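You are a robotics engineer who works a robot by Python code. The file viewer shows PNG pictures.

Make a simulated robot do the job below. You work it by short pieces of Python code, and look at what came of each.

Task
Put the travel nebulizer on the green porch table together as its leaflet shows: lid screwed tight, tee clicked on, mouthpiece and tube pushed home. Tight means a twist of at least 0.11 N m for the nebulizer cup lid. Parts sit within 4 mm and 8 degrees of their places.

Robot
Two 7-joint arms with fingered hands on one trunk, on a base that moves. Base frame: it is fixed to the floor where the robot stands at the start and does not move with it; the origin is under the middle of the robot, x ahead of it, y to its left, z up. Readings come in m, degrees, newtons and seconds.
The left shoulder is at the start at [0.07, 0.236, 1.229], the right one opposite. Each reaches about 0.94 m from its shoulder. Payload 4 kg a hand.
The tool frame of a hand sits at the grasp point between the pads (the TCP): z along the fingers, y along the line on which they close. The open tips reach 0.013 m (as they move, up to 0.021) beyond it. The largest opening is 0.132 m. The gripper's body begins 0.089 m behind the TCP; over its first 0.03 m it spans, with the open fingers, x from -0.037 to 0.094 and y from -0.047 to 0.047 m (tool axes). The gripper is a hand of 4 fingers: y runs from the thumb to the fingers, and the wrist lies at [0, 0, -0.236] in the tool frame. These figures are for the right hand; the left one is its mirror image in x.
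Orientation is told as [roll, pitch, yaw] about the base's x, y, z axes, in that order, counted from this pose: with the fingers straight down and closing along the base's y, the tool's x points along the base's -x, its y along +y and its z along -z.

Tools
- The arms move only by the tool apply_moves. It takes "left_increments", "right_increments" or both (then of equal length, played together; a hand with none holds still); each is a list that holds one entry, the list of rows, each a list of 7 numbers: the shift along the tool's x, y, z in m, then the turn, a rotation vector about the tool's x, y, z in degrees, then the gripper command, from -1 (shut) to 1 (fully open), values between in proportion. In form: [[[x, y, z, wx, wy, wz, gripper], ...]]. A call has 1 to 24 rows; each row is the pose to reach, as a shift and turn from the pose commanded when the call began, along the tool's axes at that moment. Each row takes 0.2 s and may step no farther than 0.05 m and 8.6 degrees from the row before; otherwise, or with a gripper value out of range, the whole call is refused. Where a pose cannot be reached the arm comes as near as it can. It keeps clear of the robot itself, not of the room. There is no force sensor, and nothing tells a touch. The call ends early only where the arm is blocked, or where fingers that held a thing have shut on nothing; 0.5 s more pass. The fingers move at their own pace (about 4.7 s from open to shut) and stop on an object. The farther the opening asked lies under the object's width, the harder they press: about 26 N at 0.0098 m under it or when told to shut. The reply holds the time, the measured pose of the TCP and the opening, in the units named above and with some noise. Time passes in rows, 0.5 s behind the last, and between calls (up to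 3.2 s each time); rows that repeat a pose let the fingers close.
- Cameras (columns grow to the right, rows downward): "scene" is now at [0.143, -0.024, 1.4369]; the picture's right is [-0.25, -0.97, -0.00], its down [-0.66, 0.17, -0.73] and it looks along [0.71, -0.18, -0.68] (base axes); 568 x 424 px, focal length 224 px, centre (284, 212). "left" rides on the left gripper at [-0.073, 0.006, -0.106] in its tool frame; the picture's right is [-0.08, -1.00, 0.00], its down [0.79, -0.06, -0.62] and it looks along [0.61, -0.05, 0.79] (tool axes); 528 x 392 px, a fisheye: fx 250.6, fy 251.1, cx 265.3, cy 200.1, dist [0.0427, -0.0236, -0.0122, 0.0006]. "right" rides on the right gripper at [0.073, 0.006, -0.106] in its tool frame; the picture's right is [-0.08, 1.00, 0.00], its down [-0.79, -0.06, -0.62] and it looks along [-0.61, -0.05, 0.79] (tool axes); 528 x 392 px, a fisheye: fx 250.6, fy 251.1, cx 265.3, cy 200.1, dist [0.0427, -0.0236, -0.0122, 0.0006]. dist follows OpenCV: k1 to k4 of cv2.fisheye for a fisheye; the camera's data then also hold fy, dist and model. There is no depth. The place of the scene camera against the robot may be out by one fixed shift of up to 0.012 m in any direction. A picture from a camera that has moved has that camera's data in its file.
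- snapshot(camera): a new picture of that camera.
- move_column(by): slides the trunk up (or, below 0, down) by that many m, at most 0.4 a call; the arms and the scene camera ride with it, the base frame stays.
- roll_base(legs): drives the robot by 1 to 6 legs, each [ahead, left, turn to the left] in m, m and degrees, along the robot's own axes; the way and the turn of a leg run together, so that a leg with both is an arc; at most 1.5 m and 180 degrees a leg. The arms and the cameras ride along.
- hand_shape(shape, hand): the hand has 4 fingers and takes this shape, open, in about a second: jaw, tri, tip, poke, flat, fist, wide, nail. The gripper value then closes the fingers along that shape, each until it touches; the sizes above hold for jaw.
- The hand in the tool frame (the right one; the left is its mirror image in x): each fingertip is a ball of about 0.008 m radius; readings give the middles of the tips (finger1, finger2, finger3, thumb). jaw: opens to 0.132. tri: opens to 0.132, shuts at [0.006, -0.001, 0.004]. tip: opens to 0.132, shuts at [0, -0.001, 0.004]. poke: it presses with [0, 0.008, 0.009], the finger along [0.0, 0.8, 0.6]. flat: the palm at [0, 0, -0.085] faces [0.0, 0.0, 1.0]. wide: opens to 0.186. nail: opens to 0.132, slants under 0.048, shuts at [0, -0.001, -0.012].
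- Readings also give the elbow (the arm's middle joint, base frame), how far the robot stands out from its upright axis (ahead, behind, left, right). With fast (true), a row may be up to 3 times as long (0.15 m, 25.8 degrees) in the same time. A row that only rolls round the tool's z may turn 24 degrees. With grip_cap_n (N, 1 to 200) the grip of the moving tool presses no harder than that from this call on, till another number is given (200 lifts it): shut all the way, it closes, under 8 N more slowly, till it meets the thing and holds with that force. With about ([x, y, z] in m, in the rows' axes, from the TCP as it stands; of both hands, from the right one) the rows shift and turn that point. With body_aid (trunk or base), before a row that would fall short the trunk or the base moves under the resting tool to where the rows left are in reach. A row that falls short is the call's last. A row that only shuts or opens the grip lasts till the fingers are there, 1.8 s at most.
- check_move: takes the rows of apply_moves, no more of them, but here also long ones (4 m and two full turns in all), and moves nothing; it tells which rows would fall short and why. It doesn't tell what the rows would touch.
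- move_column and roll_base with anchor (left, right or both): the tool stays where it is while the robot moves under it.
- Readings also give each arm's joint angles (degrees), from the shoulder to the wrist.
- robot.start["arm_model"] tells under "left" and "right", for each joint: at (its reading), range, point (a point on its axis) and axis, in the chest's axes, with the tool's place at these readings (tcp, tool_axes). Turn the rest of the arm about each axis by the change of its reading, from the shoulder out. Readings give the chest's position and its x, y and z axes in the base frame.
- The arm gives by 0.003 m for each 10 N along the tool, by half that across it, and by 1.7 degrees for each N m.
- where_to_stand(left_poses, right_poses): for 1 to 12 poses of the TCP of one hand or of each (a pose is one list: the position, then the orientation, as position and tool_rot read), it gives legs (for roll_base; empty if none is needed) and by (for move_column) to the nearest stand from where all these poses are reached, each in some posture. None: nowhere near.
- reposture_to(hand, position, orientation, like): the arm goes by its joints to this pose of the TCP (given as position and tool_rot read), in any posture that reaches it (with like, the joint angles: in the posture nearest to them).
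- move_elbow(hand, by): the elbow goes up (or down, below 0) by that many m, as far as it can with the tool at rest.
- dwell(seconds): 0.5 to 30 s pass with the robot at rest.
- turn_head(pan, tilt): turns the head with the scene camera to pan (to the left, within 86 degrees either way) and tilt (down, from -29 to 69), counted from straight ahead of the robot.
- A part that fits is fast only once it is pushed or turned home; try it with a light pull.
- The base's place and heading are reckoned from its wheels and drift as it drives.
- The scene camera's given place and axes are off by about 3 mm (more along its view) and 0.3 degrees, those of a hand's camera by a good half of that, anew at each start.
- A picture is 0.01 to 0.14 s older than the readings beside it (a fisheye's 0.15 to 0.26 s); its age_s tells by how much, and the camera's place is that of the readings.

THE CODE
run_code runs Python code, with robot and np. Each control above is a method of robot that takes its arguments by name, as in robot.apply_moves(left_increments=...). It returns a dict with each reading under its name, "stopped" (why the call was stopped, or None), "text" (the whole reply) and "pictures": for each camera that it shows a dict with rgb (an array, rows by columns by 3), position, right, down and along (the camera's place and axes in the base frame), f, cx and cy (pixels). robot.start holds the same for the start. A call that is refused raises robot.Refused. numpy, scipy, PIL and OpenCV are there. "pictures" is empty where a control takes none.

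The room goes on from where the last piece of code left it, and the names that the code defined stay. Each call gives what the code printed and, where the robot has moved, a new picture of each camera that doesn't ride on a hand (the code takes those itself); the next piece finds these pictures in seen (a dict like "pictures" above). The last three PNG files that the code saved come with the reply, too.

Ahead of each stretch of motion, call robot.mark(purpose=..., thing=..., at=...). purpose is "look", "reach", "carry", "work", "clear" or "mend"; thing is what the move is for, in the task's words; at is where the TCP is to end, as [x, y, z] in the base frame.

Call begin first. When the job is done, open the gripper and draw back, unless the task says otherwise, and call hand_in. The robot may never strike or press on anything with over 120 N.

Request:
begin()

```text
The code runs in /workdir/runs/start0.
time_s: 0.0
left_position: [0.4079, 0.0455, 1.1636]
left_tool_rot: [0.2, 0.1, 0.0]
left_gripper_width: 0.1318
left_shape: jaw
left_fingertips: [[-0.0231, 0.0736, 0.005], [0.0004, 0.0734, 0.0048], [0.0225, 0.0737, 0.0048], [0.0001, -0.0764, 0.0041]]
left_joint angles: [137.8, 20.0, -100.3, 112.0, -78.8, 43.9, -87.8]
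left_elbow: [0.3012, 0.3281, 1.4748]
right_position: [0.4517, -0.3128, 1.0991]
right_tool_rot: [0.0, 0.0, 0.0]
right_gripper_width: 0.1319
right_shape: jaw
right_fingertips: [[0.0231, 0.0741, 0.0046], [0.0001, 0.0737, 0.0049], [-0.0231, 0.0746, 0.005], [0.0005, -0.0751, 0.0042]]
right_joint angles: [-21.1, 138.2, 30.5, 118.0, -65.8, 37.9, 58.6]
right_elbow: [0.19, -0.4533, 1.4691]
trunk travel left (down, up): [-0.708, 0.232]
robot x, y, heading: [-0.0026, 0.0034, 0.0]
stands out: [0.509, 0.288, 0.388, 0.54]
chest position: [0.0024, -0.0009, 1.2293]
chest axes: [[1.0, 0.0, -0.0029], [0.0, 1.0, 0.0009], [0.0029, -0.0009, 1.0]]
head pan, tilt: [-14.4, 43.0]
at 0 s; pictures: scene
```

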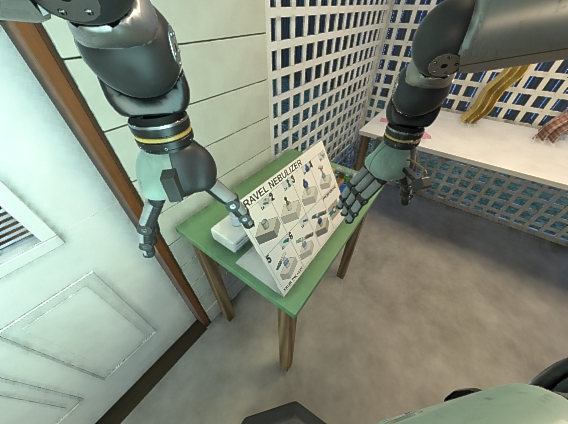

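```python
from PIL import Image
import cv2
print(robot.start.keys())
print(robot.start['arm_model'])
def save(p,name,scale=2,crop=None):
    im=Image.fromarray(p['rgb'])
    if crop: im=im.crop(crop)
    im=im.resize((int(im.width*scale),int(im.height*scale)),Image.LANCZOS)
    im.save(name)
P={}
for c in ['scene','left','right']:
    r=robot.snapshot(camera=c)
    p=r['pictures'][c]; P[c]=p
    print({k:v for k,v in p.items() if k!='rgb'})
save(P['scene'],'s.png',5,(160,120,400,330))
save(P['left'],'l.png');save(P['right'],'r.png')
print(r['text'])
```

```text
dict_keys(['stopped', 'text', 'time_s', 'left_position', 'left_tool_rot', 'left_gripper_width', 'left_shape', 'left_fingertips', 'left_joint angles', 'left_elbow', 'right_position', 'right_tool_rot', 'right_gripper_width', 'right_shape', 'right_fingertips', 'right_joint angles', 'right_elbow', 'trunk travel left (down, up)', 'robot x, y, heading', 'stands out', 'chest position', 'chest axes', 'head pan, tilt', 'pictures', 'arm_model'])
{'left': {'at': [137.85, 20.04, -100.32, 111.96, -78.78, 43.88, -87.76], 'range': [[-66.0, 170.0], [-23.0, 147.0], [-147.0, 147.0], [2.0, 144.0], [-84.0, 84.0], [-115.0, 115.0], [-172.0, 172.0]], 'point': [[0.0664, 0.1633, 0.0003], [0.0664, 0.2366, 0.0003], [0.1319, 0.2724, 0.073], [0.296, 0.3268, 0.2469], [0.3458, 0.0499, 0.2297], [0.4005, 0.0477, 0.1734], [0.4007, 0.0477, 0.1184]], 'axis': [[0.0, -1.0, 0.0009], [-0.7433, 0.0006, 0.6689], [-0.6285, -0.3432, -0.698], [0.6902, 0.1677, -0.7039], [-0.717, 0.0273, -0.6965], [0.0386, 0.9993, -0.0005], [-0.0047, 0.0007, 1.0]], 'slides': [False, False, False, False, False, False, False], 'tcp': [0.4016, 0.0476, -0.0629], 'tool_axes': [[-1.0, -0.0005, -0.0047], [-0.0005, 1.0, -0.0007], [0.0047, -0.0007, -1.0]]}, 'right': {'at': [-21.09, 138.21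, 30.46, 118.04, -65.76, 37.92, 58.64], 'range': [[-66.0, 170.0], [-23.0, 147.0], [-147.0, 147.0], [2.0, 144.0], [-84.0, 84.0], [-115.0, 115.0], [-172.0, 172.0]], 'point': [[0.0664, -0.1612, 0.0006], [0.0664, -0.2344, 0.0007], [0.0942, -0.3038, 0.0733], [0.188, -0.4538, 0.243], [0.4029, -0.2856, 0.1725], [0.4444, -0.3108, 0.1108], [0.4447, -0.3108, 0.0558]], 'axis': [[0.0, -1.0, 0.0009], [-0.934, 0.0003, 0.3572], [0.2663, -0.6658, 0.697], [-0.2683, 0.6433, 0.7171], [0.6702, -0.41, 0.6186], [0.5208, 0.8537, 0.0015], [0.0052, -0.0014, -1.0]], 'slides': [False, False, False, False, False, False, False], 'tcp': [0.4456, -0.3111, -0.1256], 'tool_axes': [[-1.0, 0.0005, -0.0052], [0.0005, 1.0, -0.0014], [0.0052, -0.0014, -1.0]]}}
{'position': array([ 0.143 , -0.024 ,  1.4369]), 'right': array([-2.482e-01, -9.687e-01, -1.000e-04]), 'down': array([-0.6631,  0.17  , -0.7289]), 'along': array([ 0.7061, -0.1808, -0.6846]), 'f': 223.8, 'cx': 284.0, 'cy': 212.0, 'age_s': 0.12}
{'position': array([0.4819, 0.0515, 1.2695]), 'right': array([ 7.690e-02, -9.971e-01,  4.000e-04]), 'down': array([-0.7845, -0.0602,  0.6171]), 'along': array([-0.6153, -0.0477, -0.7869]), 'f': 250.6, 'cx': 265.3, 'cy': 200.1, 'fy': 251.1, 'dist': array([ 0.0427, -0.0236, -0.0122,  0.0006]), 'model': 'fisheye', 'age_s': 0.229}
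{'position': array([ 0.3804, -0.3081,  1.2058]), 'right': array([0.0769, 0.9971, 0.0012]), 'down': array([ 0.7858, -0.0613,  0.6154]), 'along': array([ 0.6136, -0.0464, -0.7882]), 'f': 250.6, 'cx': 265.3, 'cy': 200.1, 'fy': 251.1, 'dist': array([ 0.0427, -0.0236, -0.0122,  0.0006]), 'model': 'fisheye', 'age_s': 0.251}
taken
at 0 s; pictures: s.png, l.png, r.png
```

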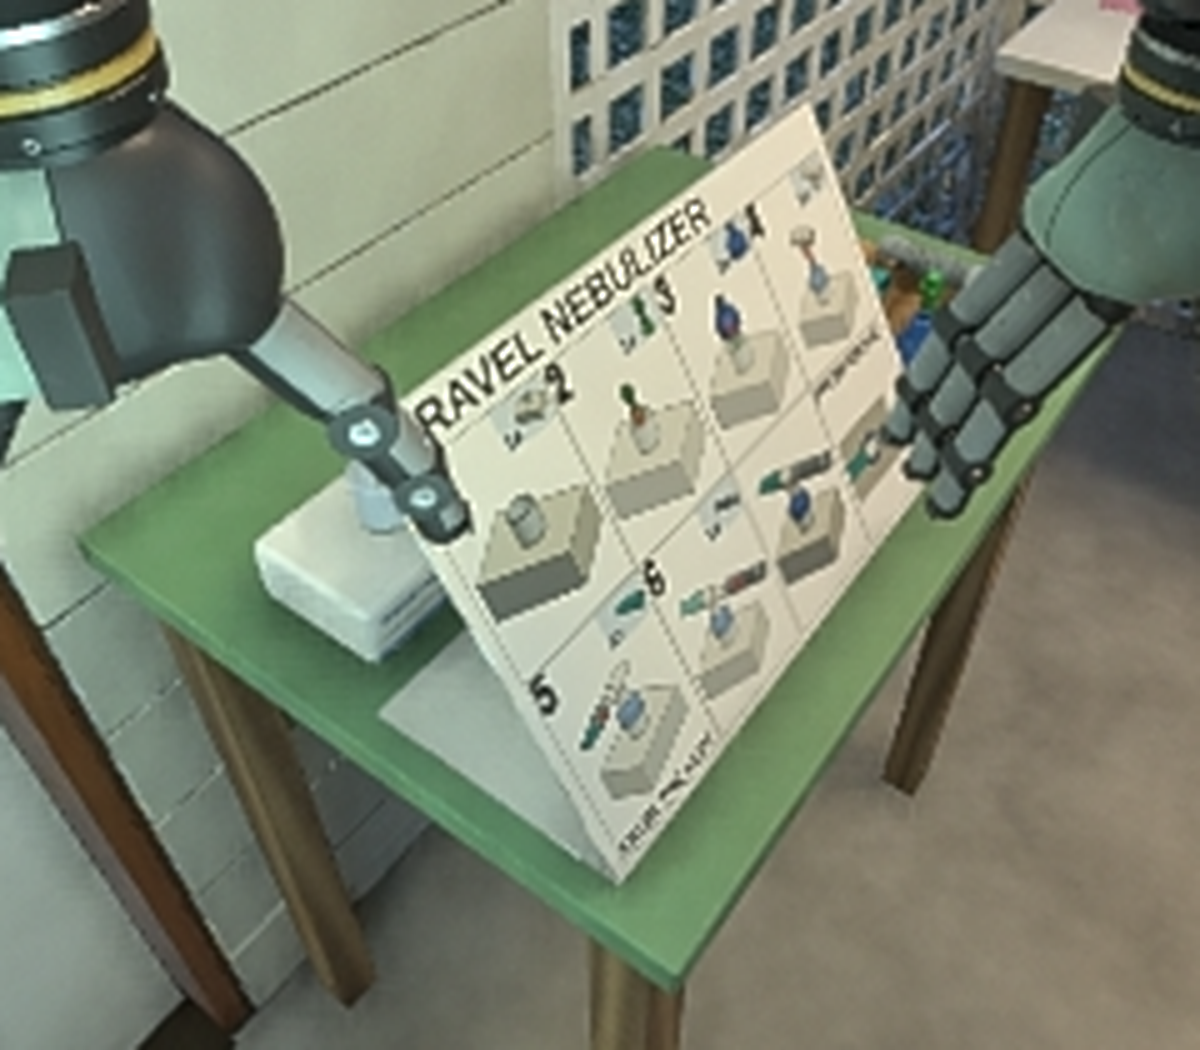

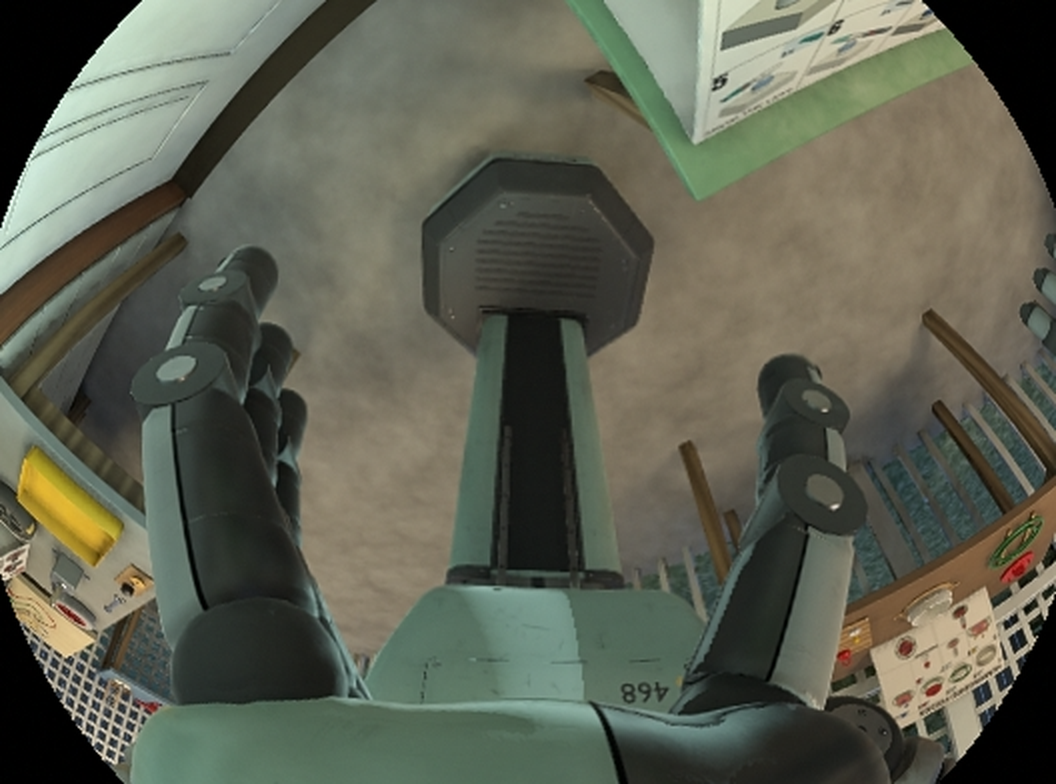

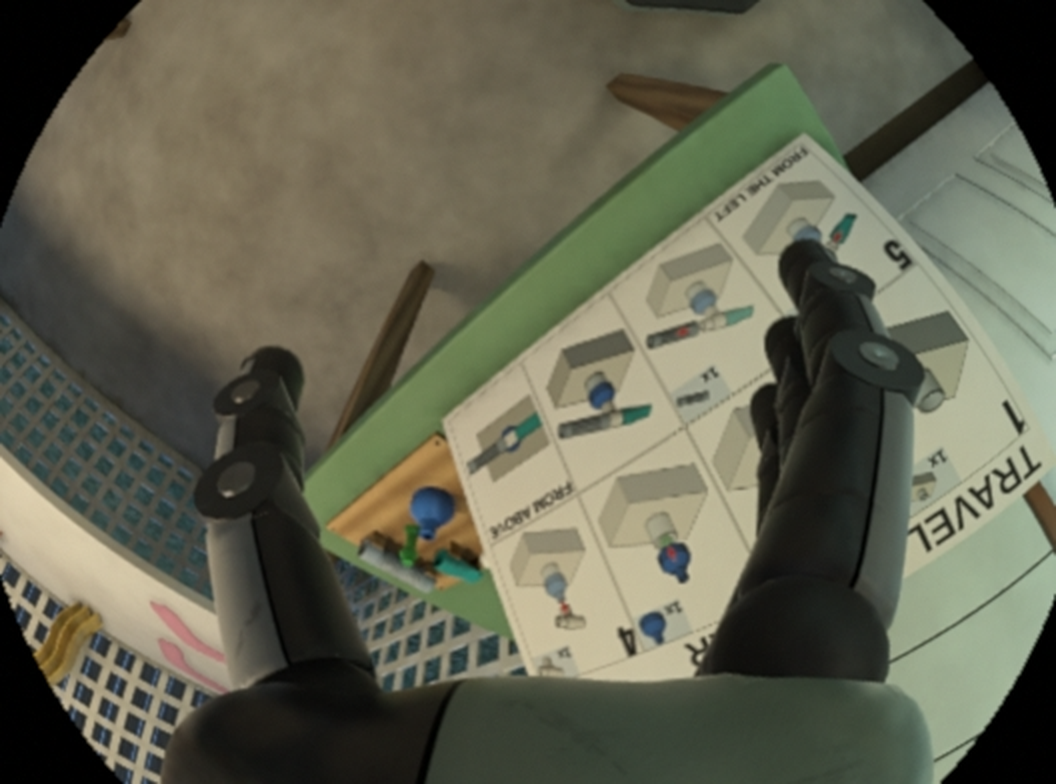

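```python
from scipy.spatial.transform import Rotation as Rot
np.set_printoptions(precision=4,suppress=True)
def ray(p,u,v):
    if p.get('model')=='fisheye':
        K=np.array([[p['f'],0,p['cx']],[0,p['fy'],p['cy']],[0,0,1.]])
        xd=(u-p['cx'])/p['f']; yd=(v-p['cy'])/p['fy']; td=np.hypot(xd,yd); t=td; k=p['dist']
        for _ in range(30):
            fval=t*(1+k[0]*t**2+k[1]*t**4+k[2]*t**6+k[3]*t**8)-td
            t-=fval/(1+3*k[0]*t**2+5*k[1]*t**4+7*k[2]*t**6+9*k[3]*t**8)
        s=np.sin(t)/max(td,1e-9)
        d=np.array([xd*s,yd*s,np.cos(t)])
    else:
        d=np.array([(u-p['cx'])/p['f'],(v-p['cy'])/p['f'],1.])
    w=d[0]*np.array(p['right'])+d[1]*np.array(p['down'])+d[2]*np.array(p['along'])
    return np.array(p['position']),w/np.linalg.norm(w)
def proj(p,X):
    X=np.asarray(X,float); d=X-np.array(p['position'])
    x=d@np.array(p['right']);y=d@np.array(p['down']);z=d@np.array(p['along'])
    if p.get('model')=='fisheye':
        r=np.hypot(x,y); t=np.arctan2(r,z);k=p['dist']
        td=t*(1+k[0]*t**2+k[1]*t**4+k[2]*t**6+k[3]*t**8)
        s=td/np.maximum(r,1e-9)
        return np.stack([p['cx']+p['f']*x*s,p['cy']+p['fy']*y*s],-1)
    return np.stack([p['cx']+p['f']*x/z,p['cy']+p['f']*y/z],-1)
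def tri(obs):
    A=np.zeros((3,3));b=np.zeros(3);R=[ray(*o) for o in obs]
    for o,d in R:
        M=np.eye(3)-np.outer(d,d);A+=M;b+=M@o
    X=np.linalg.solve(A,b)
    return X,[round(float(np.linalg.norm(np.cross(X-o,d))),4) for o,d in R]
def onz(p,u,v,z):
    o,d=ray(p,u,v);return o+d*(z-o[2])/d[2]
S,L,R_=P['scene'],P['left'],P['right']
s=lambda u,v:(S,160+u/5,120+v/5)
print('near corner',tri([s(680,975),(L,349.5,99),(R_,390,32)]))
print('leaf BL',tri([s(620,882),(L,348,71),(R_,402,67)]))
print('leaf TR',tri([s(808,103),(R_,275,350)]))
print('right corner',onz(R_,152,238,0.75))
for z in [0.74,0.76]:
  print([onz(*s(*q),z) for q in [(680,975),(80,537),(660,148),(1120,335)]])
for q in [(290,368),(230,320),(341,278),(208,325),(100,420)]: print(onz(S,*q,0))
```

```text
near corner (array([ 0.3773, -0.1164,  0.8155]), [0.0023, 0.0019, 0.0017])
leaf BL (array([ 0.4311, -0.0976,  0.8277]), [0.0014, 0.0008, 0.0013])
leaf TR (array([ 0.8248, -0.3302,  1.0721]), [0.0127, 0.0127])
right corner [ 0.8458 -0.6653  0.75  ]
[array([ 0.4078, -0.1296,  0.74  ]), array([0.8831, 0.259 , 0.74  ]), array([ 1.4201, -0.4045,  0.74  ]), array([ 0.9162, -0.7549,  0.74  ])]
[array([ 0.4002, -0.1265,  0.76  ]), array([0.8619, 0.2509, 0.76  ]), array([ 1.3834, -0.3936,  0.76  ]), array([ 0.894 , -0.7339,  0.76  ])]
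[ 0.4288 -0.1303  0.    ]
[0.7614 0.1631 0.    ]
[ 0.8575 -0.6268  0.    ]
[0.7649 0.2954 0.    ]
[0.453  0.7922 0.    ]
at 0 s; pictures: none, as the robot has not moved
```

```python
def warp(p,O,ex,ey,w,h,res):
    a=np.arange(int(w/res))*res;b=np.arange(int(h/res))*res
    X=np.array(O)[None,None]+a[None,:,None]*np.array(ex)+b[:,None,None]*np.array(ey)
    uv=proj(p,X).astype(np.float32)
    return cv2.remap(p['rgb'],uv[...,0],uv[...,1],cv2.INTER_CUBIC)
def avg(cam,n=8):
    ps=[robot.snapshot(camera=cam)['pictures'][cam] for _ in range(n)]
    p=dict(ps[-1]);p['rgb']=np.mean([q['rgb'].astype(float) for q in ps],0).round().astype(np.uint8)
    for k in ['position','right','down','along']: p[k]=np.mean([q[k] for q in ps],0)
    return p
S=avg('scene');R_=avg('right');L=avg('left')
for q in [(680,975),(80,537),(660,148),(1120,335)]: print(onz(*s(*q),0.815))
print(onz(R_,152,238,0.815))
BL=np.array([0.4311,-0.0976,0.8277]); BR=onz(R_,221,208.5,0.8277);print(BR)
ex=(BR-BL)/np.linalg.norm(BR-BL);print(ex,np.linalg.norm(BR-BL))
# top right: on plane through BR perpendicular to ex
o,d=ray(*s(808,103));TR=o+d*((BR-o)@ex)/(d@ex);print(TR,TR-BR,np.linalg.norm(TR-BR))
ey=-(TR-BR)/np.linalg.norm(TR-BR)
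TL=BL+TR-BR
Image.fromarray(warp(R_,TL,ex,ey,0.5,0.36,0.0004)).save('a.png')
Image.fromarray(warp(S,TL,ex,ey,0.5,0.36,0.0004)).save('b.png')
save(R_,'c.png',8,(150,200,270,320))
print(robot.snapshot(camera='scene'))
```

```text
[ 0.3793 -0.1182  0.815 ]
[0.8034 0.2286 0.815 ]
[ 1.2826 -0.3636  0.815 ]
[ 0.833  -0.6762  0.815 ]
[ 0.7794 -0.6144  0.815 ]
[ 0.6889 -0.4196  0.8277]
[ 0.625  -0.7806  0.    ] 0.41252960493952046
[ 0.8066 -0.3254  1.0944] [0.1177 0.0942 0.2667] 0.30637229716750447
{'stopped': None, 'text': 'taken', 'taken': '', 'pictures': {'scene': {'position': array([ 0.143 , -0.024 ,  1.4369]), 'right': array([-0.2482, -0.9687, -0.0001]), 'down': array([-0.6631,  0.17  , -0.7289]), 'along': array([ 0.7061, -0.1808, -0.6846]), 'f': 223.8, 'cx': 284.0, 'cy': 212.0, 'age_s': 0.12, 'rgb': array([[[119, 143, 133],
        [118, 141, 132],
        [115, 138, 128],
        ...,
        [148, 140, 119],
        [151, 142, 122],
        [152, 143, 123]],

       [[105, 125, 118],
        [113, 134, 126],
        [111, 133, 124],
        ...,
        [158, 148, 127],
        [161, 152, 130],
        [165, 156, 134]],

       [[106, 125, 117],
        [116, 136, 128],
        [114, 135, 126],
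        ...,
        [165, 155, 133],
        [168, 158, 136],
        [170, 161, 138]],

       ...,

       [[174, 194, 181],
        [174, 193, 181],
        [172, 191, 178],
        ...,
        [216, 216, 184],
        [208, 209, 178],
        [198, 200, 168]],

       [[175, 195, 182],
        [173, 192, 179],
        [173, 192, 179],
        ...,
        [219, 216, 184],
        [220, 219, 186],
        [217, 217, 184]],

       [[174, 194, 181],
        [174, 192, 179],
        [173, 191, 178],
        ...,
        [219, 216, 183],
        [220, 218, 184],
        [221, 220, 186]]], shape=(424, 568, 3), dtype=uint8)}}}
at 0 s; pictures: a.png, b.png, c.png
```

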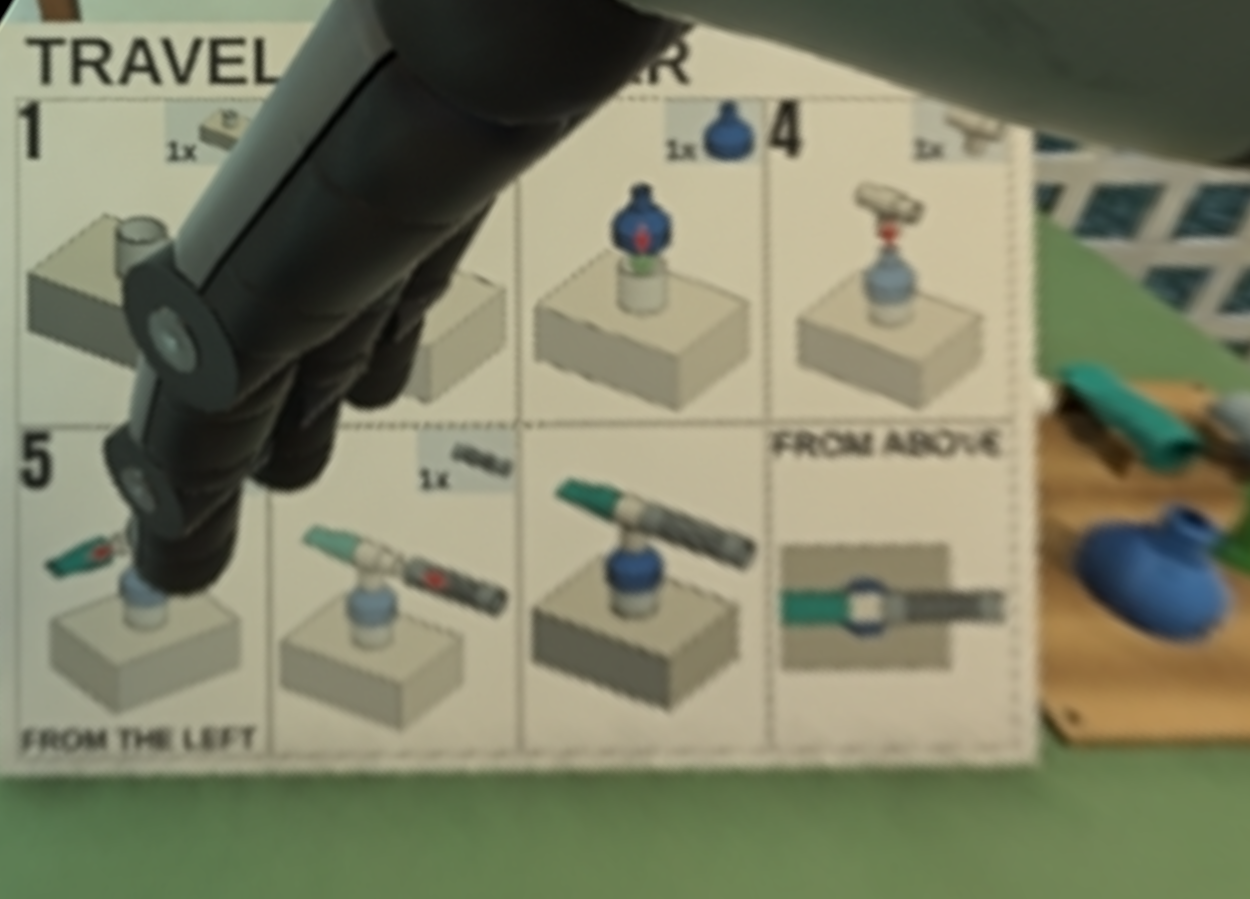

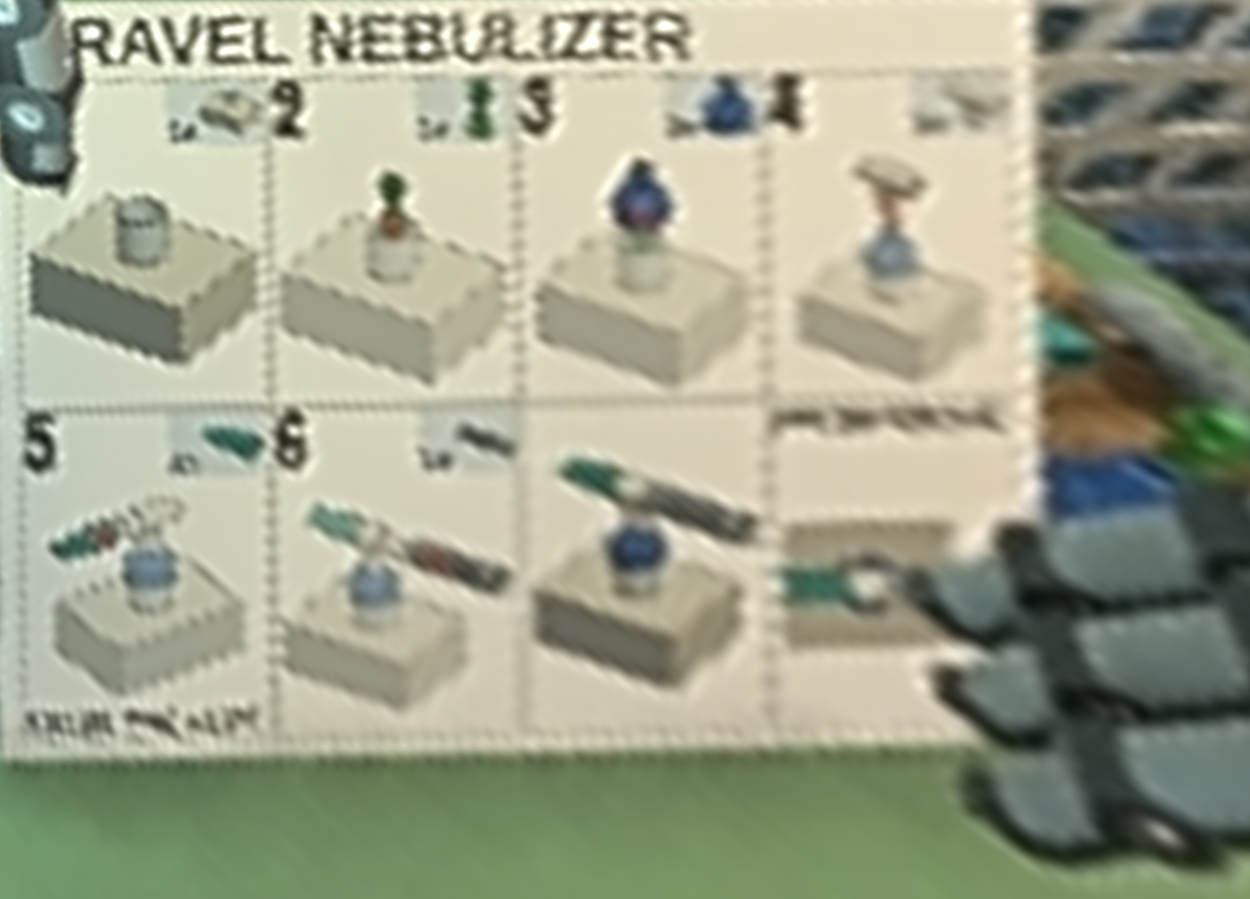

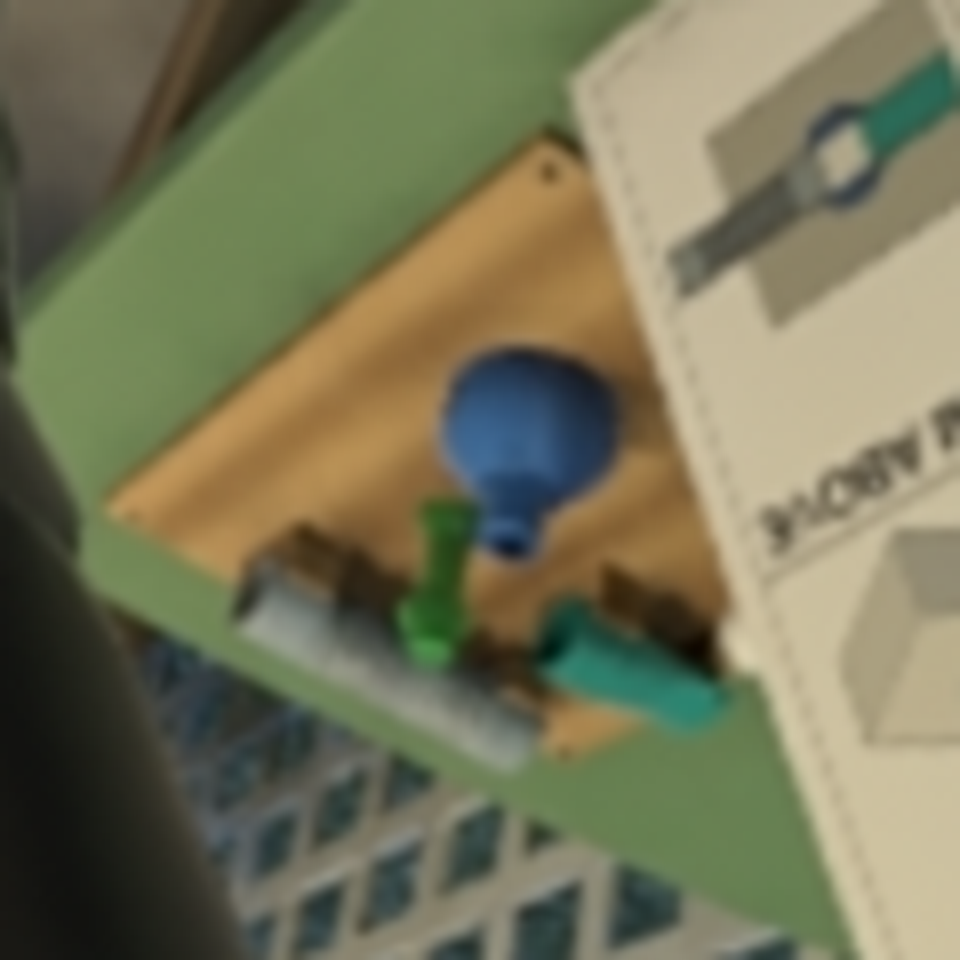

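```python
O=np.array([0.378,-0.117,0]);U=np.array([0.627,-0.779,0]);U/=np.linalg.norm(U);V=np.array([-U[1],U[0],0]);Z=np.array([0,0,1.])
def T(X): d=np.array(X)-O; return np.array([d@U,d@V,d[2]])
def W(u,v,z): return O+u*U+v*V+z*Z
print('robot',T([0,0,0]))
for n,q,z in [('box near bottom',(378,662),.815),('box left bottom',(268,592),.815),('foot',(380,713),.815)]: print(n,T(onz(*s(*q),z)))
for z in [.85,.86,.87]:
    print([T(onz(*s(*q),z)) for q in [(365,617),(254,545),(380,520)]])
print('leaf',T(BL),T(BR),T(TR))
for q in [(548,138),(105,505),(560,760),(530,420),(447,520)]: print(T(onz(R_,150+q[0]/8,200+q[1]/8,0.823)))
for q in [(208,325),(100,420),(357,168),(568,243),(440,200)]: print('floor',T(onz(S,*q,0)))
for q in [(358,130),(568,168),(380,112)]: print('white table',T(onz(S,*q,0.78)))
im=warp(S,W(-1.2,1.0,0),U,-V,3.6,2.6,0.003)
Image.fromarray(im).save('a.png')
Image.fromarray(warp(S,W(-0.1,0.65,0.815),U,-V,1,.8,0.001)).save('b.png')
save(S,'c.png',2.5)
```

```text
robot [-0.3282 -0.2211  0.    ]
box near bottom [0.0508 0.2836 0.815 ]
box left bottom [0.0469 0.392  0.815 ]
foot [0.0227 0.2529 0.815 ]
[array([0.0563, 0.2942, 0.85  ]), array([0.0547, 0.4047, 0.85  ]), array([0.1255, 0.3509, 0.85  ])]
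[array([0.0516, 0.287 , 0.86  ]), array([0.05  , 0.3956, 0.86  ]), array([0.1196, 0.3428, 0.86  ])]
[array([0.0469, 0.2799, 0.87  ]), array([0.0453, 0.3866, 0.87  ]), array([0.1137, 0.3347, 0.87  ])]
leaf [0.0182 0.0535 0.8277] [0.4307 0.0525 0.8277] [0.4311 0.2033 1.0944]
[0.4562 0.0663 0.823 ]
[0.6946 0.0686 0.823 ]
[0.6969 0.2676 0.823 ]
[0.5481 0.1351 0.823 ]
[0.6079 0.1487 0.823 ]
floor [-0.0787  0.56    0.    ]
floor [-0.6612  0.6285  0.    ]
floor [2.134  0.5551 0.    ]
floor [ 2.0988 -1.2883  0.    ]
floor [ 2.0738 -0.3462  0.    ]
white table [1.3258 0.382  0.78  ]
white table [ 1.5413 -0.73    0.78  ]
white table [1.7667 0.3811 0.78  ]
at 0 s; pictures: a.png, b.png, c.png
```

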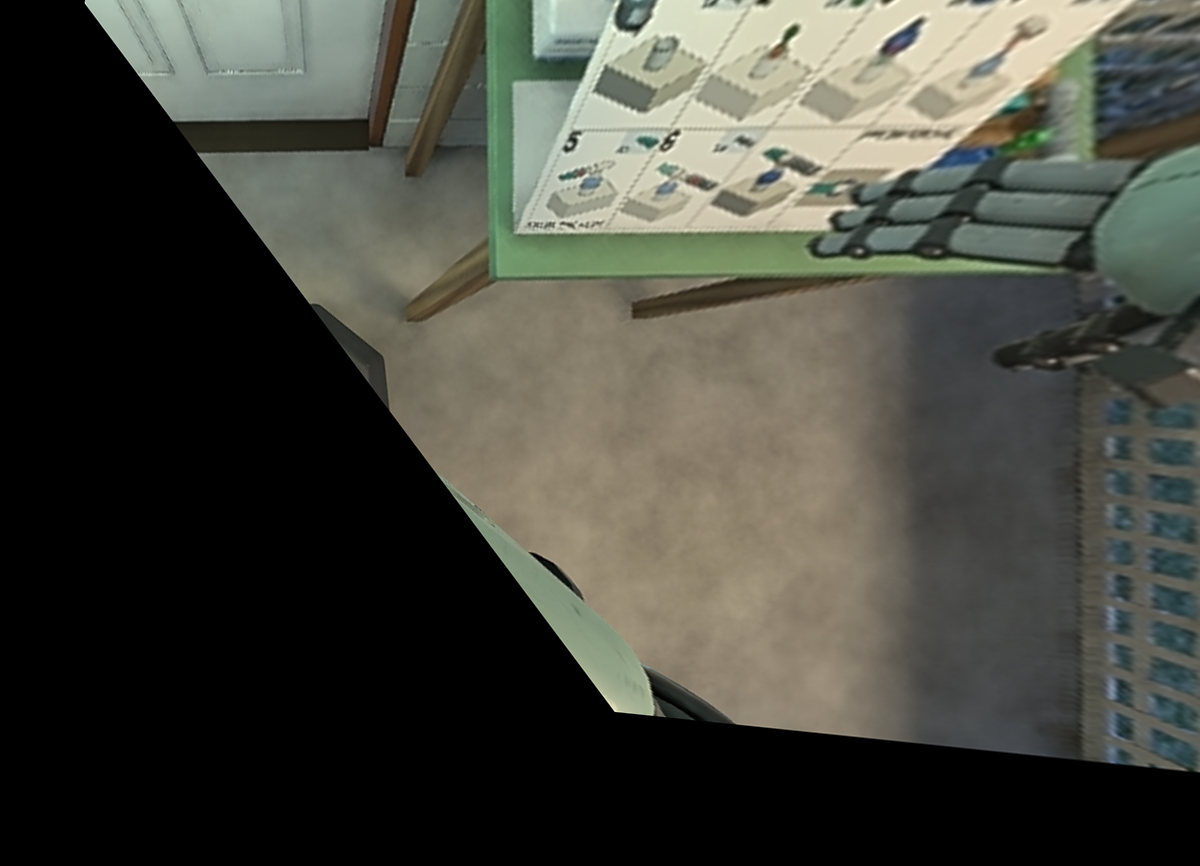

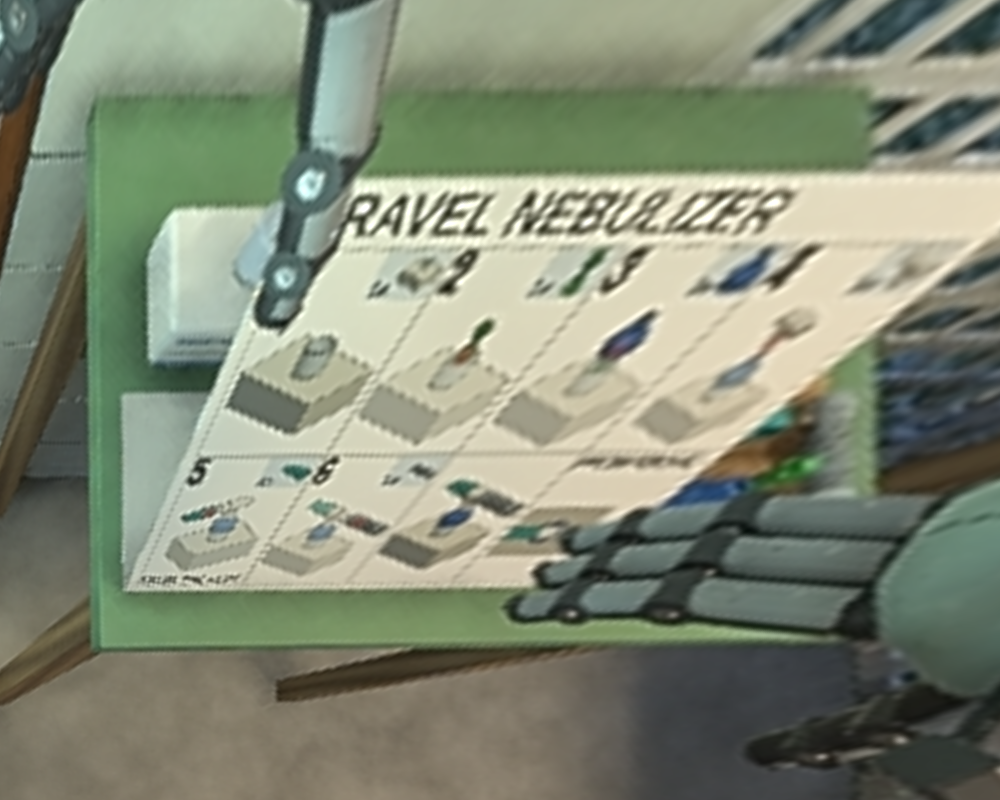

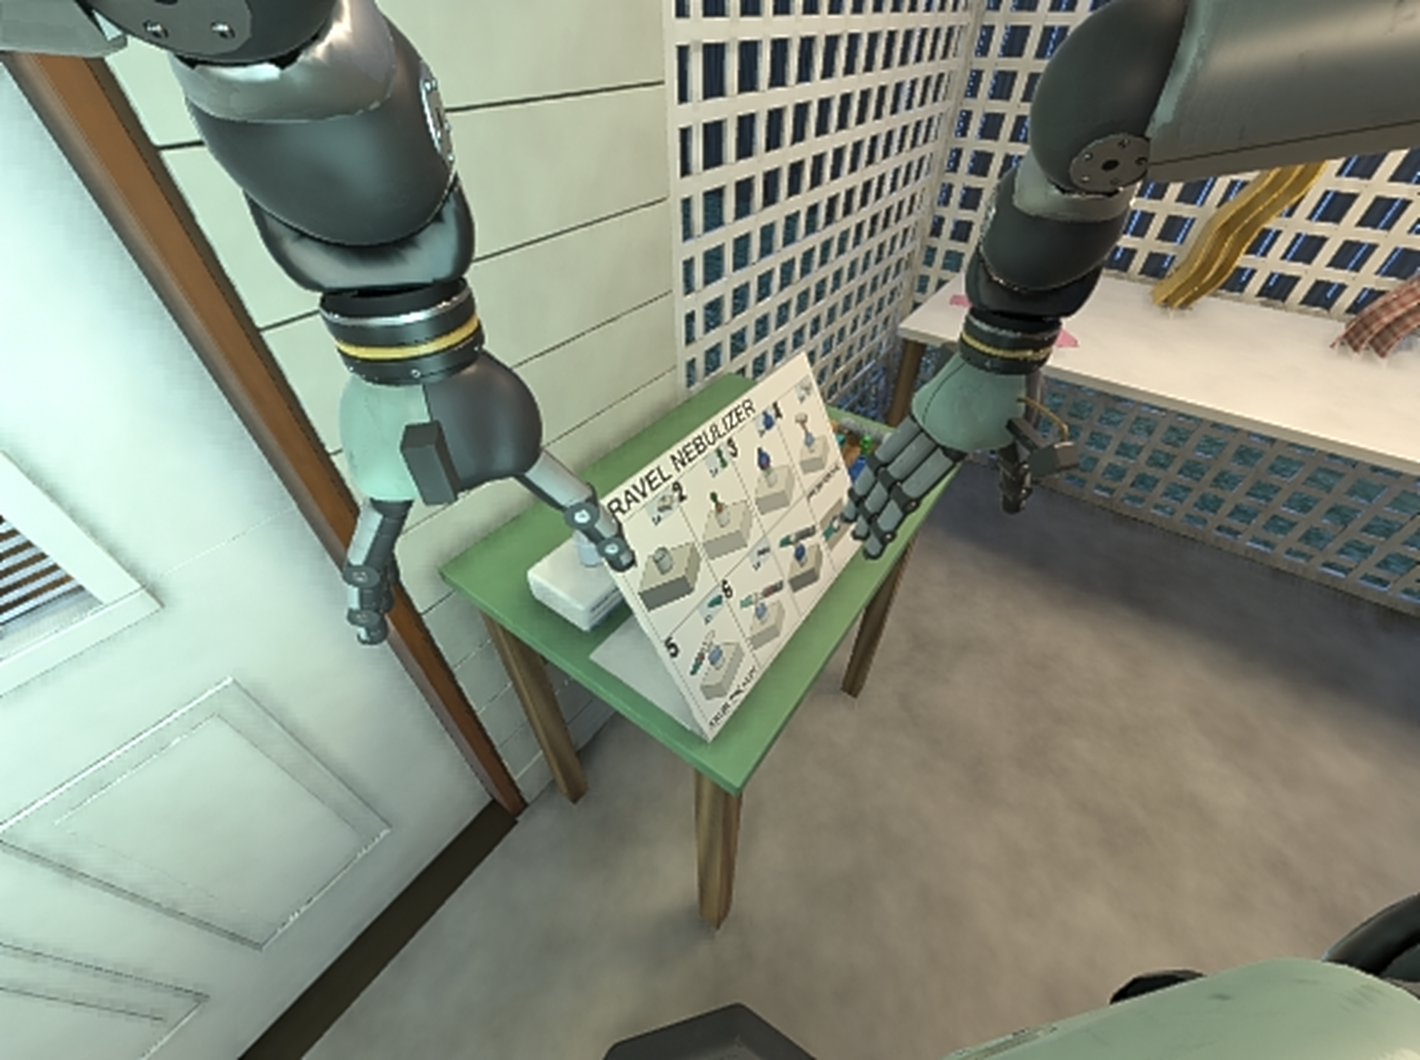

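```python
print('base corner',tri([(S,295.5,401.5),(L,296,80)]),tri([(S,247,419),(L,245,78)]))
for z in [0.15,0.25]:
    print([onz(L,u/2,v/2,z)[:2] for u,v in [(490,156),(592,160),(653,237),(640,318),(421,225),(424,308)]])
print('chest',[onz(L,u/2,v/2,z) for u,v in [(440,588),(625,590)] for z in (0.95,1.05)])
AM=robot.start['arm_model']
def fk(side,q):
    m=AM[side];Rm=np.eye(3);t=np.zeros(3);pts=[]
    for i in range(7):
        a=np.array(m['axis'][i]);a=a/np.linalg.norm(a);p=np.array(m['point'][i])
        pts.append(Rm@p+t)
        Ri=Rot.from_rotvec(a*np.radians(q[i]-m['at'][i])).as_matrix()
        t=Rm@(p-Ri@p)+t;Rm=Rm@Ri
    return Rm@np.array(m['tcp'])+t,Rm@np.array(m['tool_axes']).T,np.array(pts)
for side in ['left','right']:
    for e in [2,20,40,60,90,144]:
        q=list(AM[side]['at']);q[3]=e;p,Rm,pts=fk(side,q);print(side,e,np.linalg.norm(pts[5]-pts[1]),np.linalg.norm(pts[3]-pts[1]),np.linalg.norm(pts[5]-pts[3]))
print(fk('right',[0,0,0,0,0,0,0]));print(fk('left',[0,0,0,0,0,0,0]))
import inspect
print([m for m in dir(robot) if not m.startswith('_')])
```

```text
base corner (array([ 0.275 , -0.107 ,  0.1225]), [0.0046, 0.0046]) (array([0.2695, 0.1149, 0.1423]), [0.0088, 0.0088])
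[array([0.2697, 0.1231]), array([ 0.279 , -0.0988]), array([ 0.1145, -0.2663]), array([-0.1053, -0.2757]), array([0.1011, 0.2768]), array([-0.1189,  0.2756])]
[array([0.2886, 0.1167]), array([ 0.2972, -0.0854]), array([ 0.1473, -0.2379]), array([-0.0529, -0.2465]), array([0.1351, 0.2567]), array([-0.0652,  0.2555])]
chest [array([-0.07  ,  0.1212,  0.95  ]), array([0.1028, 0.0994, 1.05  ]), array([-0.0578, -0.1081,  0.95  ]), array([ 0.1111, -0.0582,  1.05  ])]
left 2 0.6484441571455823 0.3488033256722189 0.30695164114237944
left 20 0.6486386695489363 0.3488033256722189 0.3069516411423793
left 40 0.6305243118360302 0.3488033256722189 0.30695164114237933
left 60 0.5936976815759625 0.3488033256722189 0.30695164114237933
left 90 0.5061880923285468 0.3488033256722189 0.30695164114237933
left 144 0.2740722480301957 0.3488033256722189 0.30695164114237933
right 2 0.6645383752096428 0.34875809668020613 0.3219732908177323
right 20 0.6644658773421965 0.34875809668020613 0.3219732908177323
right 40 0.6454893375231999 0.34875809668020613 0.3219732908177323
right 60 0.6072213259552229 0.34875809668020613 0.3219732908177322
right 90 0.5165051780904751 0.34875809668020613 0.32197329081773224
right 144 0.27522071206043336 0.34875809668020613 0.3219732908177323
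(array([ 0.069 , -0.2352, -0.9416]), array([[-0.    ,  1.    ,  0.0027],
       [ 1.    ,  0.0001, -0.0008],
       [-0.0008,  0.0027, -1.    ]]), array([[ 0.0664, -0.1612,  0.0006],
       [ 0.0664, -0.2344,  0.0007],
       [ 0.0667, -0.2345, -0.1035],
       [ 0.0988, -0.2347, -0.3466],
       [ 0.0681, -0.2349, -0.6267],
       [ 0.0683, -0.235 , -0.7052],
       [ 0.0685, -0.2351, -0.7602]]))
(array([ 0.0692,  0.2357, -0.9422]), array([[ 0.0001,  1.    ,  0.0028],
       [ 1.    , -0.0001, -0.001 ],
       [-0.001 ,  0.0028, -1.    ]]), array([[ 0.0664,  0.1633,  0.0003],
       [ 0.0664,  0.2366,  0.0002],
       [ 0.0667,  0.2365, -0.104 ],
       [ 0.0988,  0.2363, -0.3471],
       [ 0.0683,  0.236 , -0.6273],
       [ 0.0685,  0.236 , -0.7059],
       [ 0.0687,  0.2359, -0.7609]]))
['Refused', 'start']
at 0 s; pictures: none, as the robot has not moved
```

```python
for q in [(717,932),(700,918),(731,915)]: print('leg',T(onz(S,q[0]/2.5,q[1]/2.5,0)))
for q in [(586,82),(603,70)]: print('legL',T(onz(L,q[0]/2,q[1]/2,0)))
for q in [(607,88),(620,74)]: print('legR',T(onz(R_,q[0]/2,q[1]/2,0)))
for q in [(686,443),(928,312),(938,403),(183,240)]: print('other legs',T(onz(L,q[0]/2,q[1]/2,0)))
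for q in [(850,605),(1050,485)]: print('brown edge',T(onz(L,q[0]/2,q[1]/2,0.78)))
R0=np.diag([-1.,1,-1])
def rpy2R(a): return Rot.from_euler('xyz',a,degrees=True).as_matrix()@R0
def R2rpy(Rm): return Rot.from_matrix(Rm@R0).as_euler('xyz',degrees=True)
def Rz(d): return Rot.from_euler('z',d,degrees=True).as_matrix()
ST=dict(robot.start)
CMD={h:[np.array(ST[h+'_position']),rpy2R(ST[h+'_tool_rot']),1.0] for h in ['left','right']}
def meas(h): return np.array(ST[h+'_position']),rpy2R(ST[h+'_tool_rot'])
def sync(h): CMD[h][0],CMD[h][1]=meas(h)
def upd(r):
    ST.update({k:v for k,v in r.items() if k!='pictures'})
    if r.get('stopped'): print('STOPPED',r['stopped'])
    return r
def rows_for(h,poses):
    p0,Rc,_=CMD[h]
    return [[*(Rc.T@(p-p0)),*np.degrees(Rot.from_matrix(Rc.T@Rm).as_rotvec()),float(g)] for p,Rm,g in poses]
def path(h,wps,step=0.035,rstep=7.0,smooth=True,nmin=1):
    # wps: list of (pos,R,grip); polyline with rounded corners and eased ends
    P_=[CMD[h][0]]+[np.array(w[0],float) for w in wps];R_s=[CMD[h][1]];G=[CMD[h][2]]
    for w in wps:
        R_s.append(R_s[-1] if w[1] is None else w[1]);G.append(G[-1] if len(w)<3 or w[2] is None else w[2])
    from scipy.spatial.transform import Slerp
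    d=[max(np.linalg.norm(P_[i+1]-P_[i])/step,np.degrees(Rot.from_matrix(R_s[i].T@R_s[i+1]).magnitude())/rstep,1e-3) for i in range(len(wps))]
    c=np.concatenate([[0],np.cumsum(d)]);n=max(int(np.ceil(c[-1])),nmin)
    w=np.ones(n)
    if smooth and n>=3: w=np.concatenate([[.5],np.ones(n-1),[.5]])
    ts=np.minimum(np.cumsum(w)/w.sum()*c[-1],c[-1]);sl=Slerp(c,Rot.from_matrix(np.array(R_s)))
    P_=np.array(P_);f=lambda t:np.array([np.interp(t,c,P_[:,k]) for k in range(3)])
    out=[]
    for t in ts:
        e=min(0.8,t,c[-1]-t) if smooth else 0
        out.append(((f(t-e)+f(t)+f(t+e))/3,sl(t).as_matrix(),G[min(np.searchsorted(c,t-1e-9),len(G)-1)]))
    return out
def play(left=None,right=None,**kw):
    n=max(len(left or []),len(right or []));seq={}
    for h,p in [('left',left),('right',right)]:
        if p: seq[h]=list(p)+[p[-1]]*(n-len(p))
    for i in range(0,n,24):
        a={h+'_increments':[[list(map(float,x)) for x in rows_for(h,p[i:i+24])]] for h,p in seq.items()}
        r=upd(robot.apply_moves(**a,**kw))
        for h,p in seq.items(): CMD[h]=list(p[i:i+24][-1])
        if r.get('stopped'):
            print(r['text']);break
    for h in seq: rep(h)
    return r
def rep(h):
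    p,Rm=meas(h)
    print(h,'t',ST['time_s'],'T',T(p),'err mm',((p-CMD[h][0])@np.array([U,V,Z]).T*1000).round(1),'rot err',np.degrees(Rot.from_matrix(Rm@CMD[h][1].T).as_rotvec()).round(2),'w',ST[h+'_gripper_width'],'q',ST[h+'_joint angles'],'elbow',T(ST[h+'_elbow']))
def chk(h,poses):
    idx=np.unique(np.linspace(0,len(poses)-1,min(24,len(poses))).round().astype(int))
    r=robot.check_move(**{h+'_increments':[[list(map(float,x)) for x in rows_for(h,[poses[i] for i in idx])]]});print(r['text'])
pr=path('right',[([0.40,-0.54,1.12],rpy2R([0,0,0]),1)])
chk('right',pr)
```

```text
leg [0.0147 0.0324 0.    ]
leg [0.0129 0.0765 0.    ]
leg [0.0574 0.0261 0.    ]
legL [0.0151 0.0738 0.    ]
legL [0.0654 0.0778 0.    ]
legR [0.0612 0.0397 0.    ]
legR [0.0168 0.0336 0.    ]
other legs [-0.2809 -1.1081  0.    ]
other legs [ 0.7316 -1.0958  0.    ]
other legs [ 0.7449 -1.5944  0.    ]
other legs [-1.1475  0.4649  0.    ]
brown edge [ 0.0071 -1.1127  0.78  ]
brown edge [ 0.6792 -1.1312  0.78  ]
every row is in reach
right fingertips at the last pose, as now bent (base frame): [[0.376, -0.465, 1.117], [0.399, -0.465, 1.117], [0.422, -0.465, 1.117], [0.399, -0.614, 1.118]]
at 0 s; pictures: scene
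```

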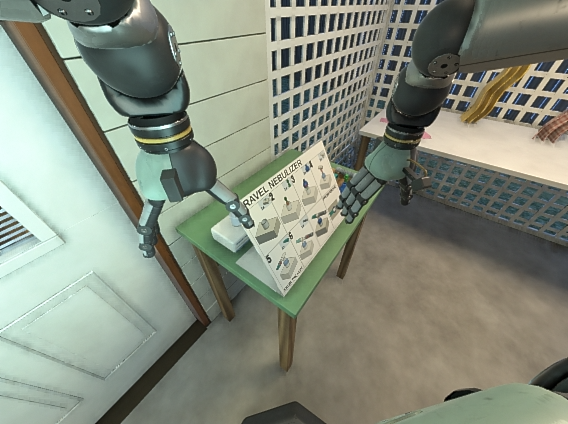

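```python
robot.mark(purpose='reach',thing='baffle on the parts tray',at=W(0.58,0.10,1.12).tolist())
play(right=pr)
x,y,hd=ST['robot x, y, heading']
th=np.degrees(np.arctan2(V[1],V[0]))-hd
ch=W(0.04,-0.30,0)-np.array([x,y,0])
b=Rz(-hd-th/2)@ch/np.sinc(np.radians(th/2)/np.pi);print(b,th)
r=upd(robot.roll_base(legs=[[float(b[0]),float(b[1]),float(th)]]));print(r['text'])
sync('left');sync('right');rep('left');rep('right')
print(T([*ST['robot x, y, heading'][:2],0]))
S1=avg('scene');R1=avg('right');L1=avg('left')
save(S1,'a.png');save(R1,'b.png');save(L1,'c.png')
```

```text
right t 2.8 T [ 0.3421 -0.2476  1.1209] err mm [-1.2  0.4  0.9] rot err [ 0.1  0.1 -0. ] w 0.1319 q [-0.3, 133.8, -6.8, 102.9, -71.1, 40.8, 17.5] elbow [ 0.1185 -0.4475  1.4682]
[ 0.0502 -0.3848  0.    ] 38.829824904970394
time_s: 5.6
left_position: [0.465, -0.0573, 1.1647]
left_tool_rot: [0.0, 0.1, 38.9]
left_gripper_width: 0.1318
left_shape: jaw
left_fingertips: [[-0.0231, 0.0736, 0.005], [0.0004, 0.0734, 0.0048], [0.0225, 0.0737, 0.0048], [0.0001, -0.0764, 0.0041]]
left_joint angles: [137.8, 20.2, -100.4, 112.0, -78.8, 43.9, -87.9]
left_elbow: [0.2058, 0.0916, 1.4755]
right_position: [0.8232, -0.5174, 1.1223]
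right_tool_rot: [-0.1, 0.1, 38.8]
right_gripper_width: 0.1319
right_shape: jaw
right_fingertips: [[0.0231, 0.0741, 0.0046], [0.0001, 0.0737, 0.0049], [-0.0231, 0.0746, 0.005], [0.0005, -0.0751, 0.0042]]
right_joint angles: [-0.3, 133.9, -6.7, 103.0, -71.1, 40.9, 17.6]
right_elbow: [0.5653, -0.6671, 1.4678]
trunk travel left (down, up): [-0.708, 0.232]
robot x, y, heading: [0.174, -0.3519, 38.8]
stands out: [0.508, 0.288, 0.39, 0.624]
chest position: [0.1779, -0.3485, 1.2287]
chest axes: [[0.7792, 0.6267, -0.0022], [-0.6267, 0.7793, -0.0001], [0.0016, 0.0014, 1.0]]
head pan, tilt: [-14.4, 43.0]
left t 5.6 T [0.008  0.1052 1.1647] err mm [0. 0. 0.] rot err [0. 0. 0.] w 0.1318 q [137.8, 20.2, -100.4, 112.0, -78.8, 43.9, -87.9] elbow [-0.2705 -0.0034  1.4755]
right t 5.6 T [0.5911 0.0958 1.1223] err mm [0. 0. 0.] rot err [0. 0. 0.] w 0.1319 q [-0.3, 133.9, -6.7, 103.0, -71.1, 40.9, 17.6] elbow [ 0.546  -0.199   1.4678]
[ 0.0551 -0.3062  0.    ]
at 6 s; pictures: scene, a.png, b.png, c.png
```

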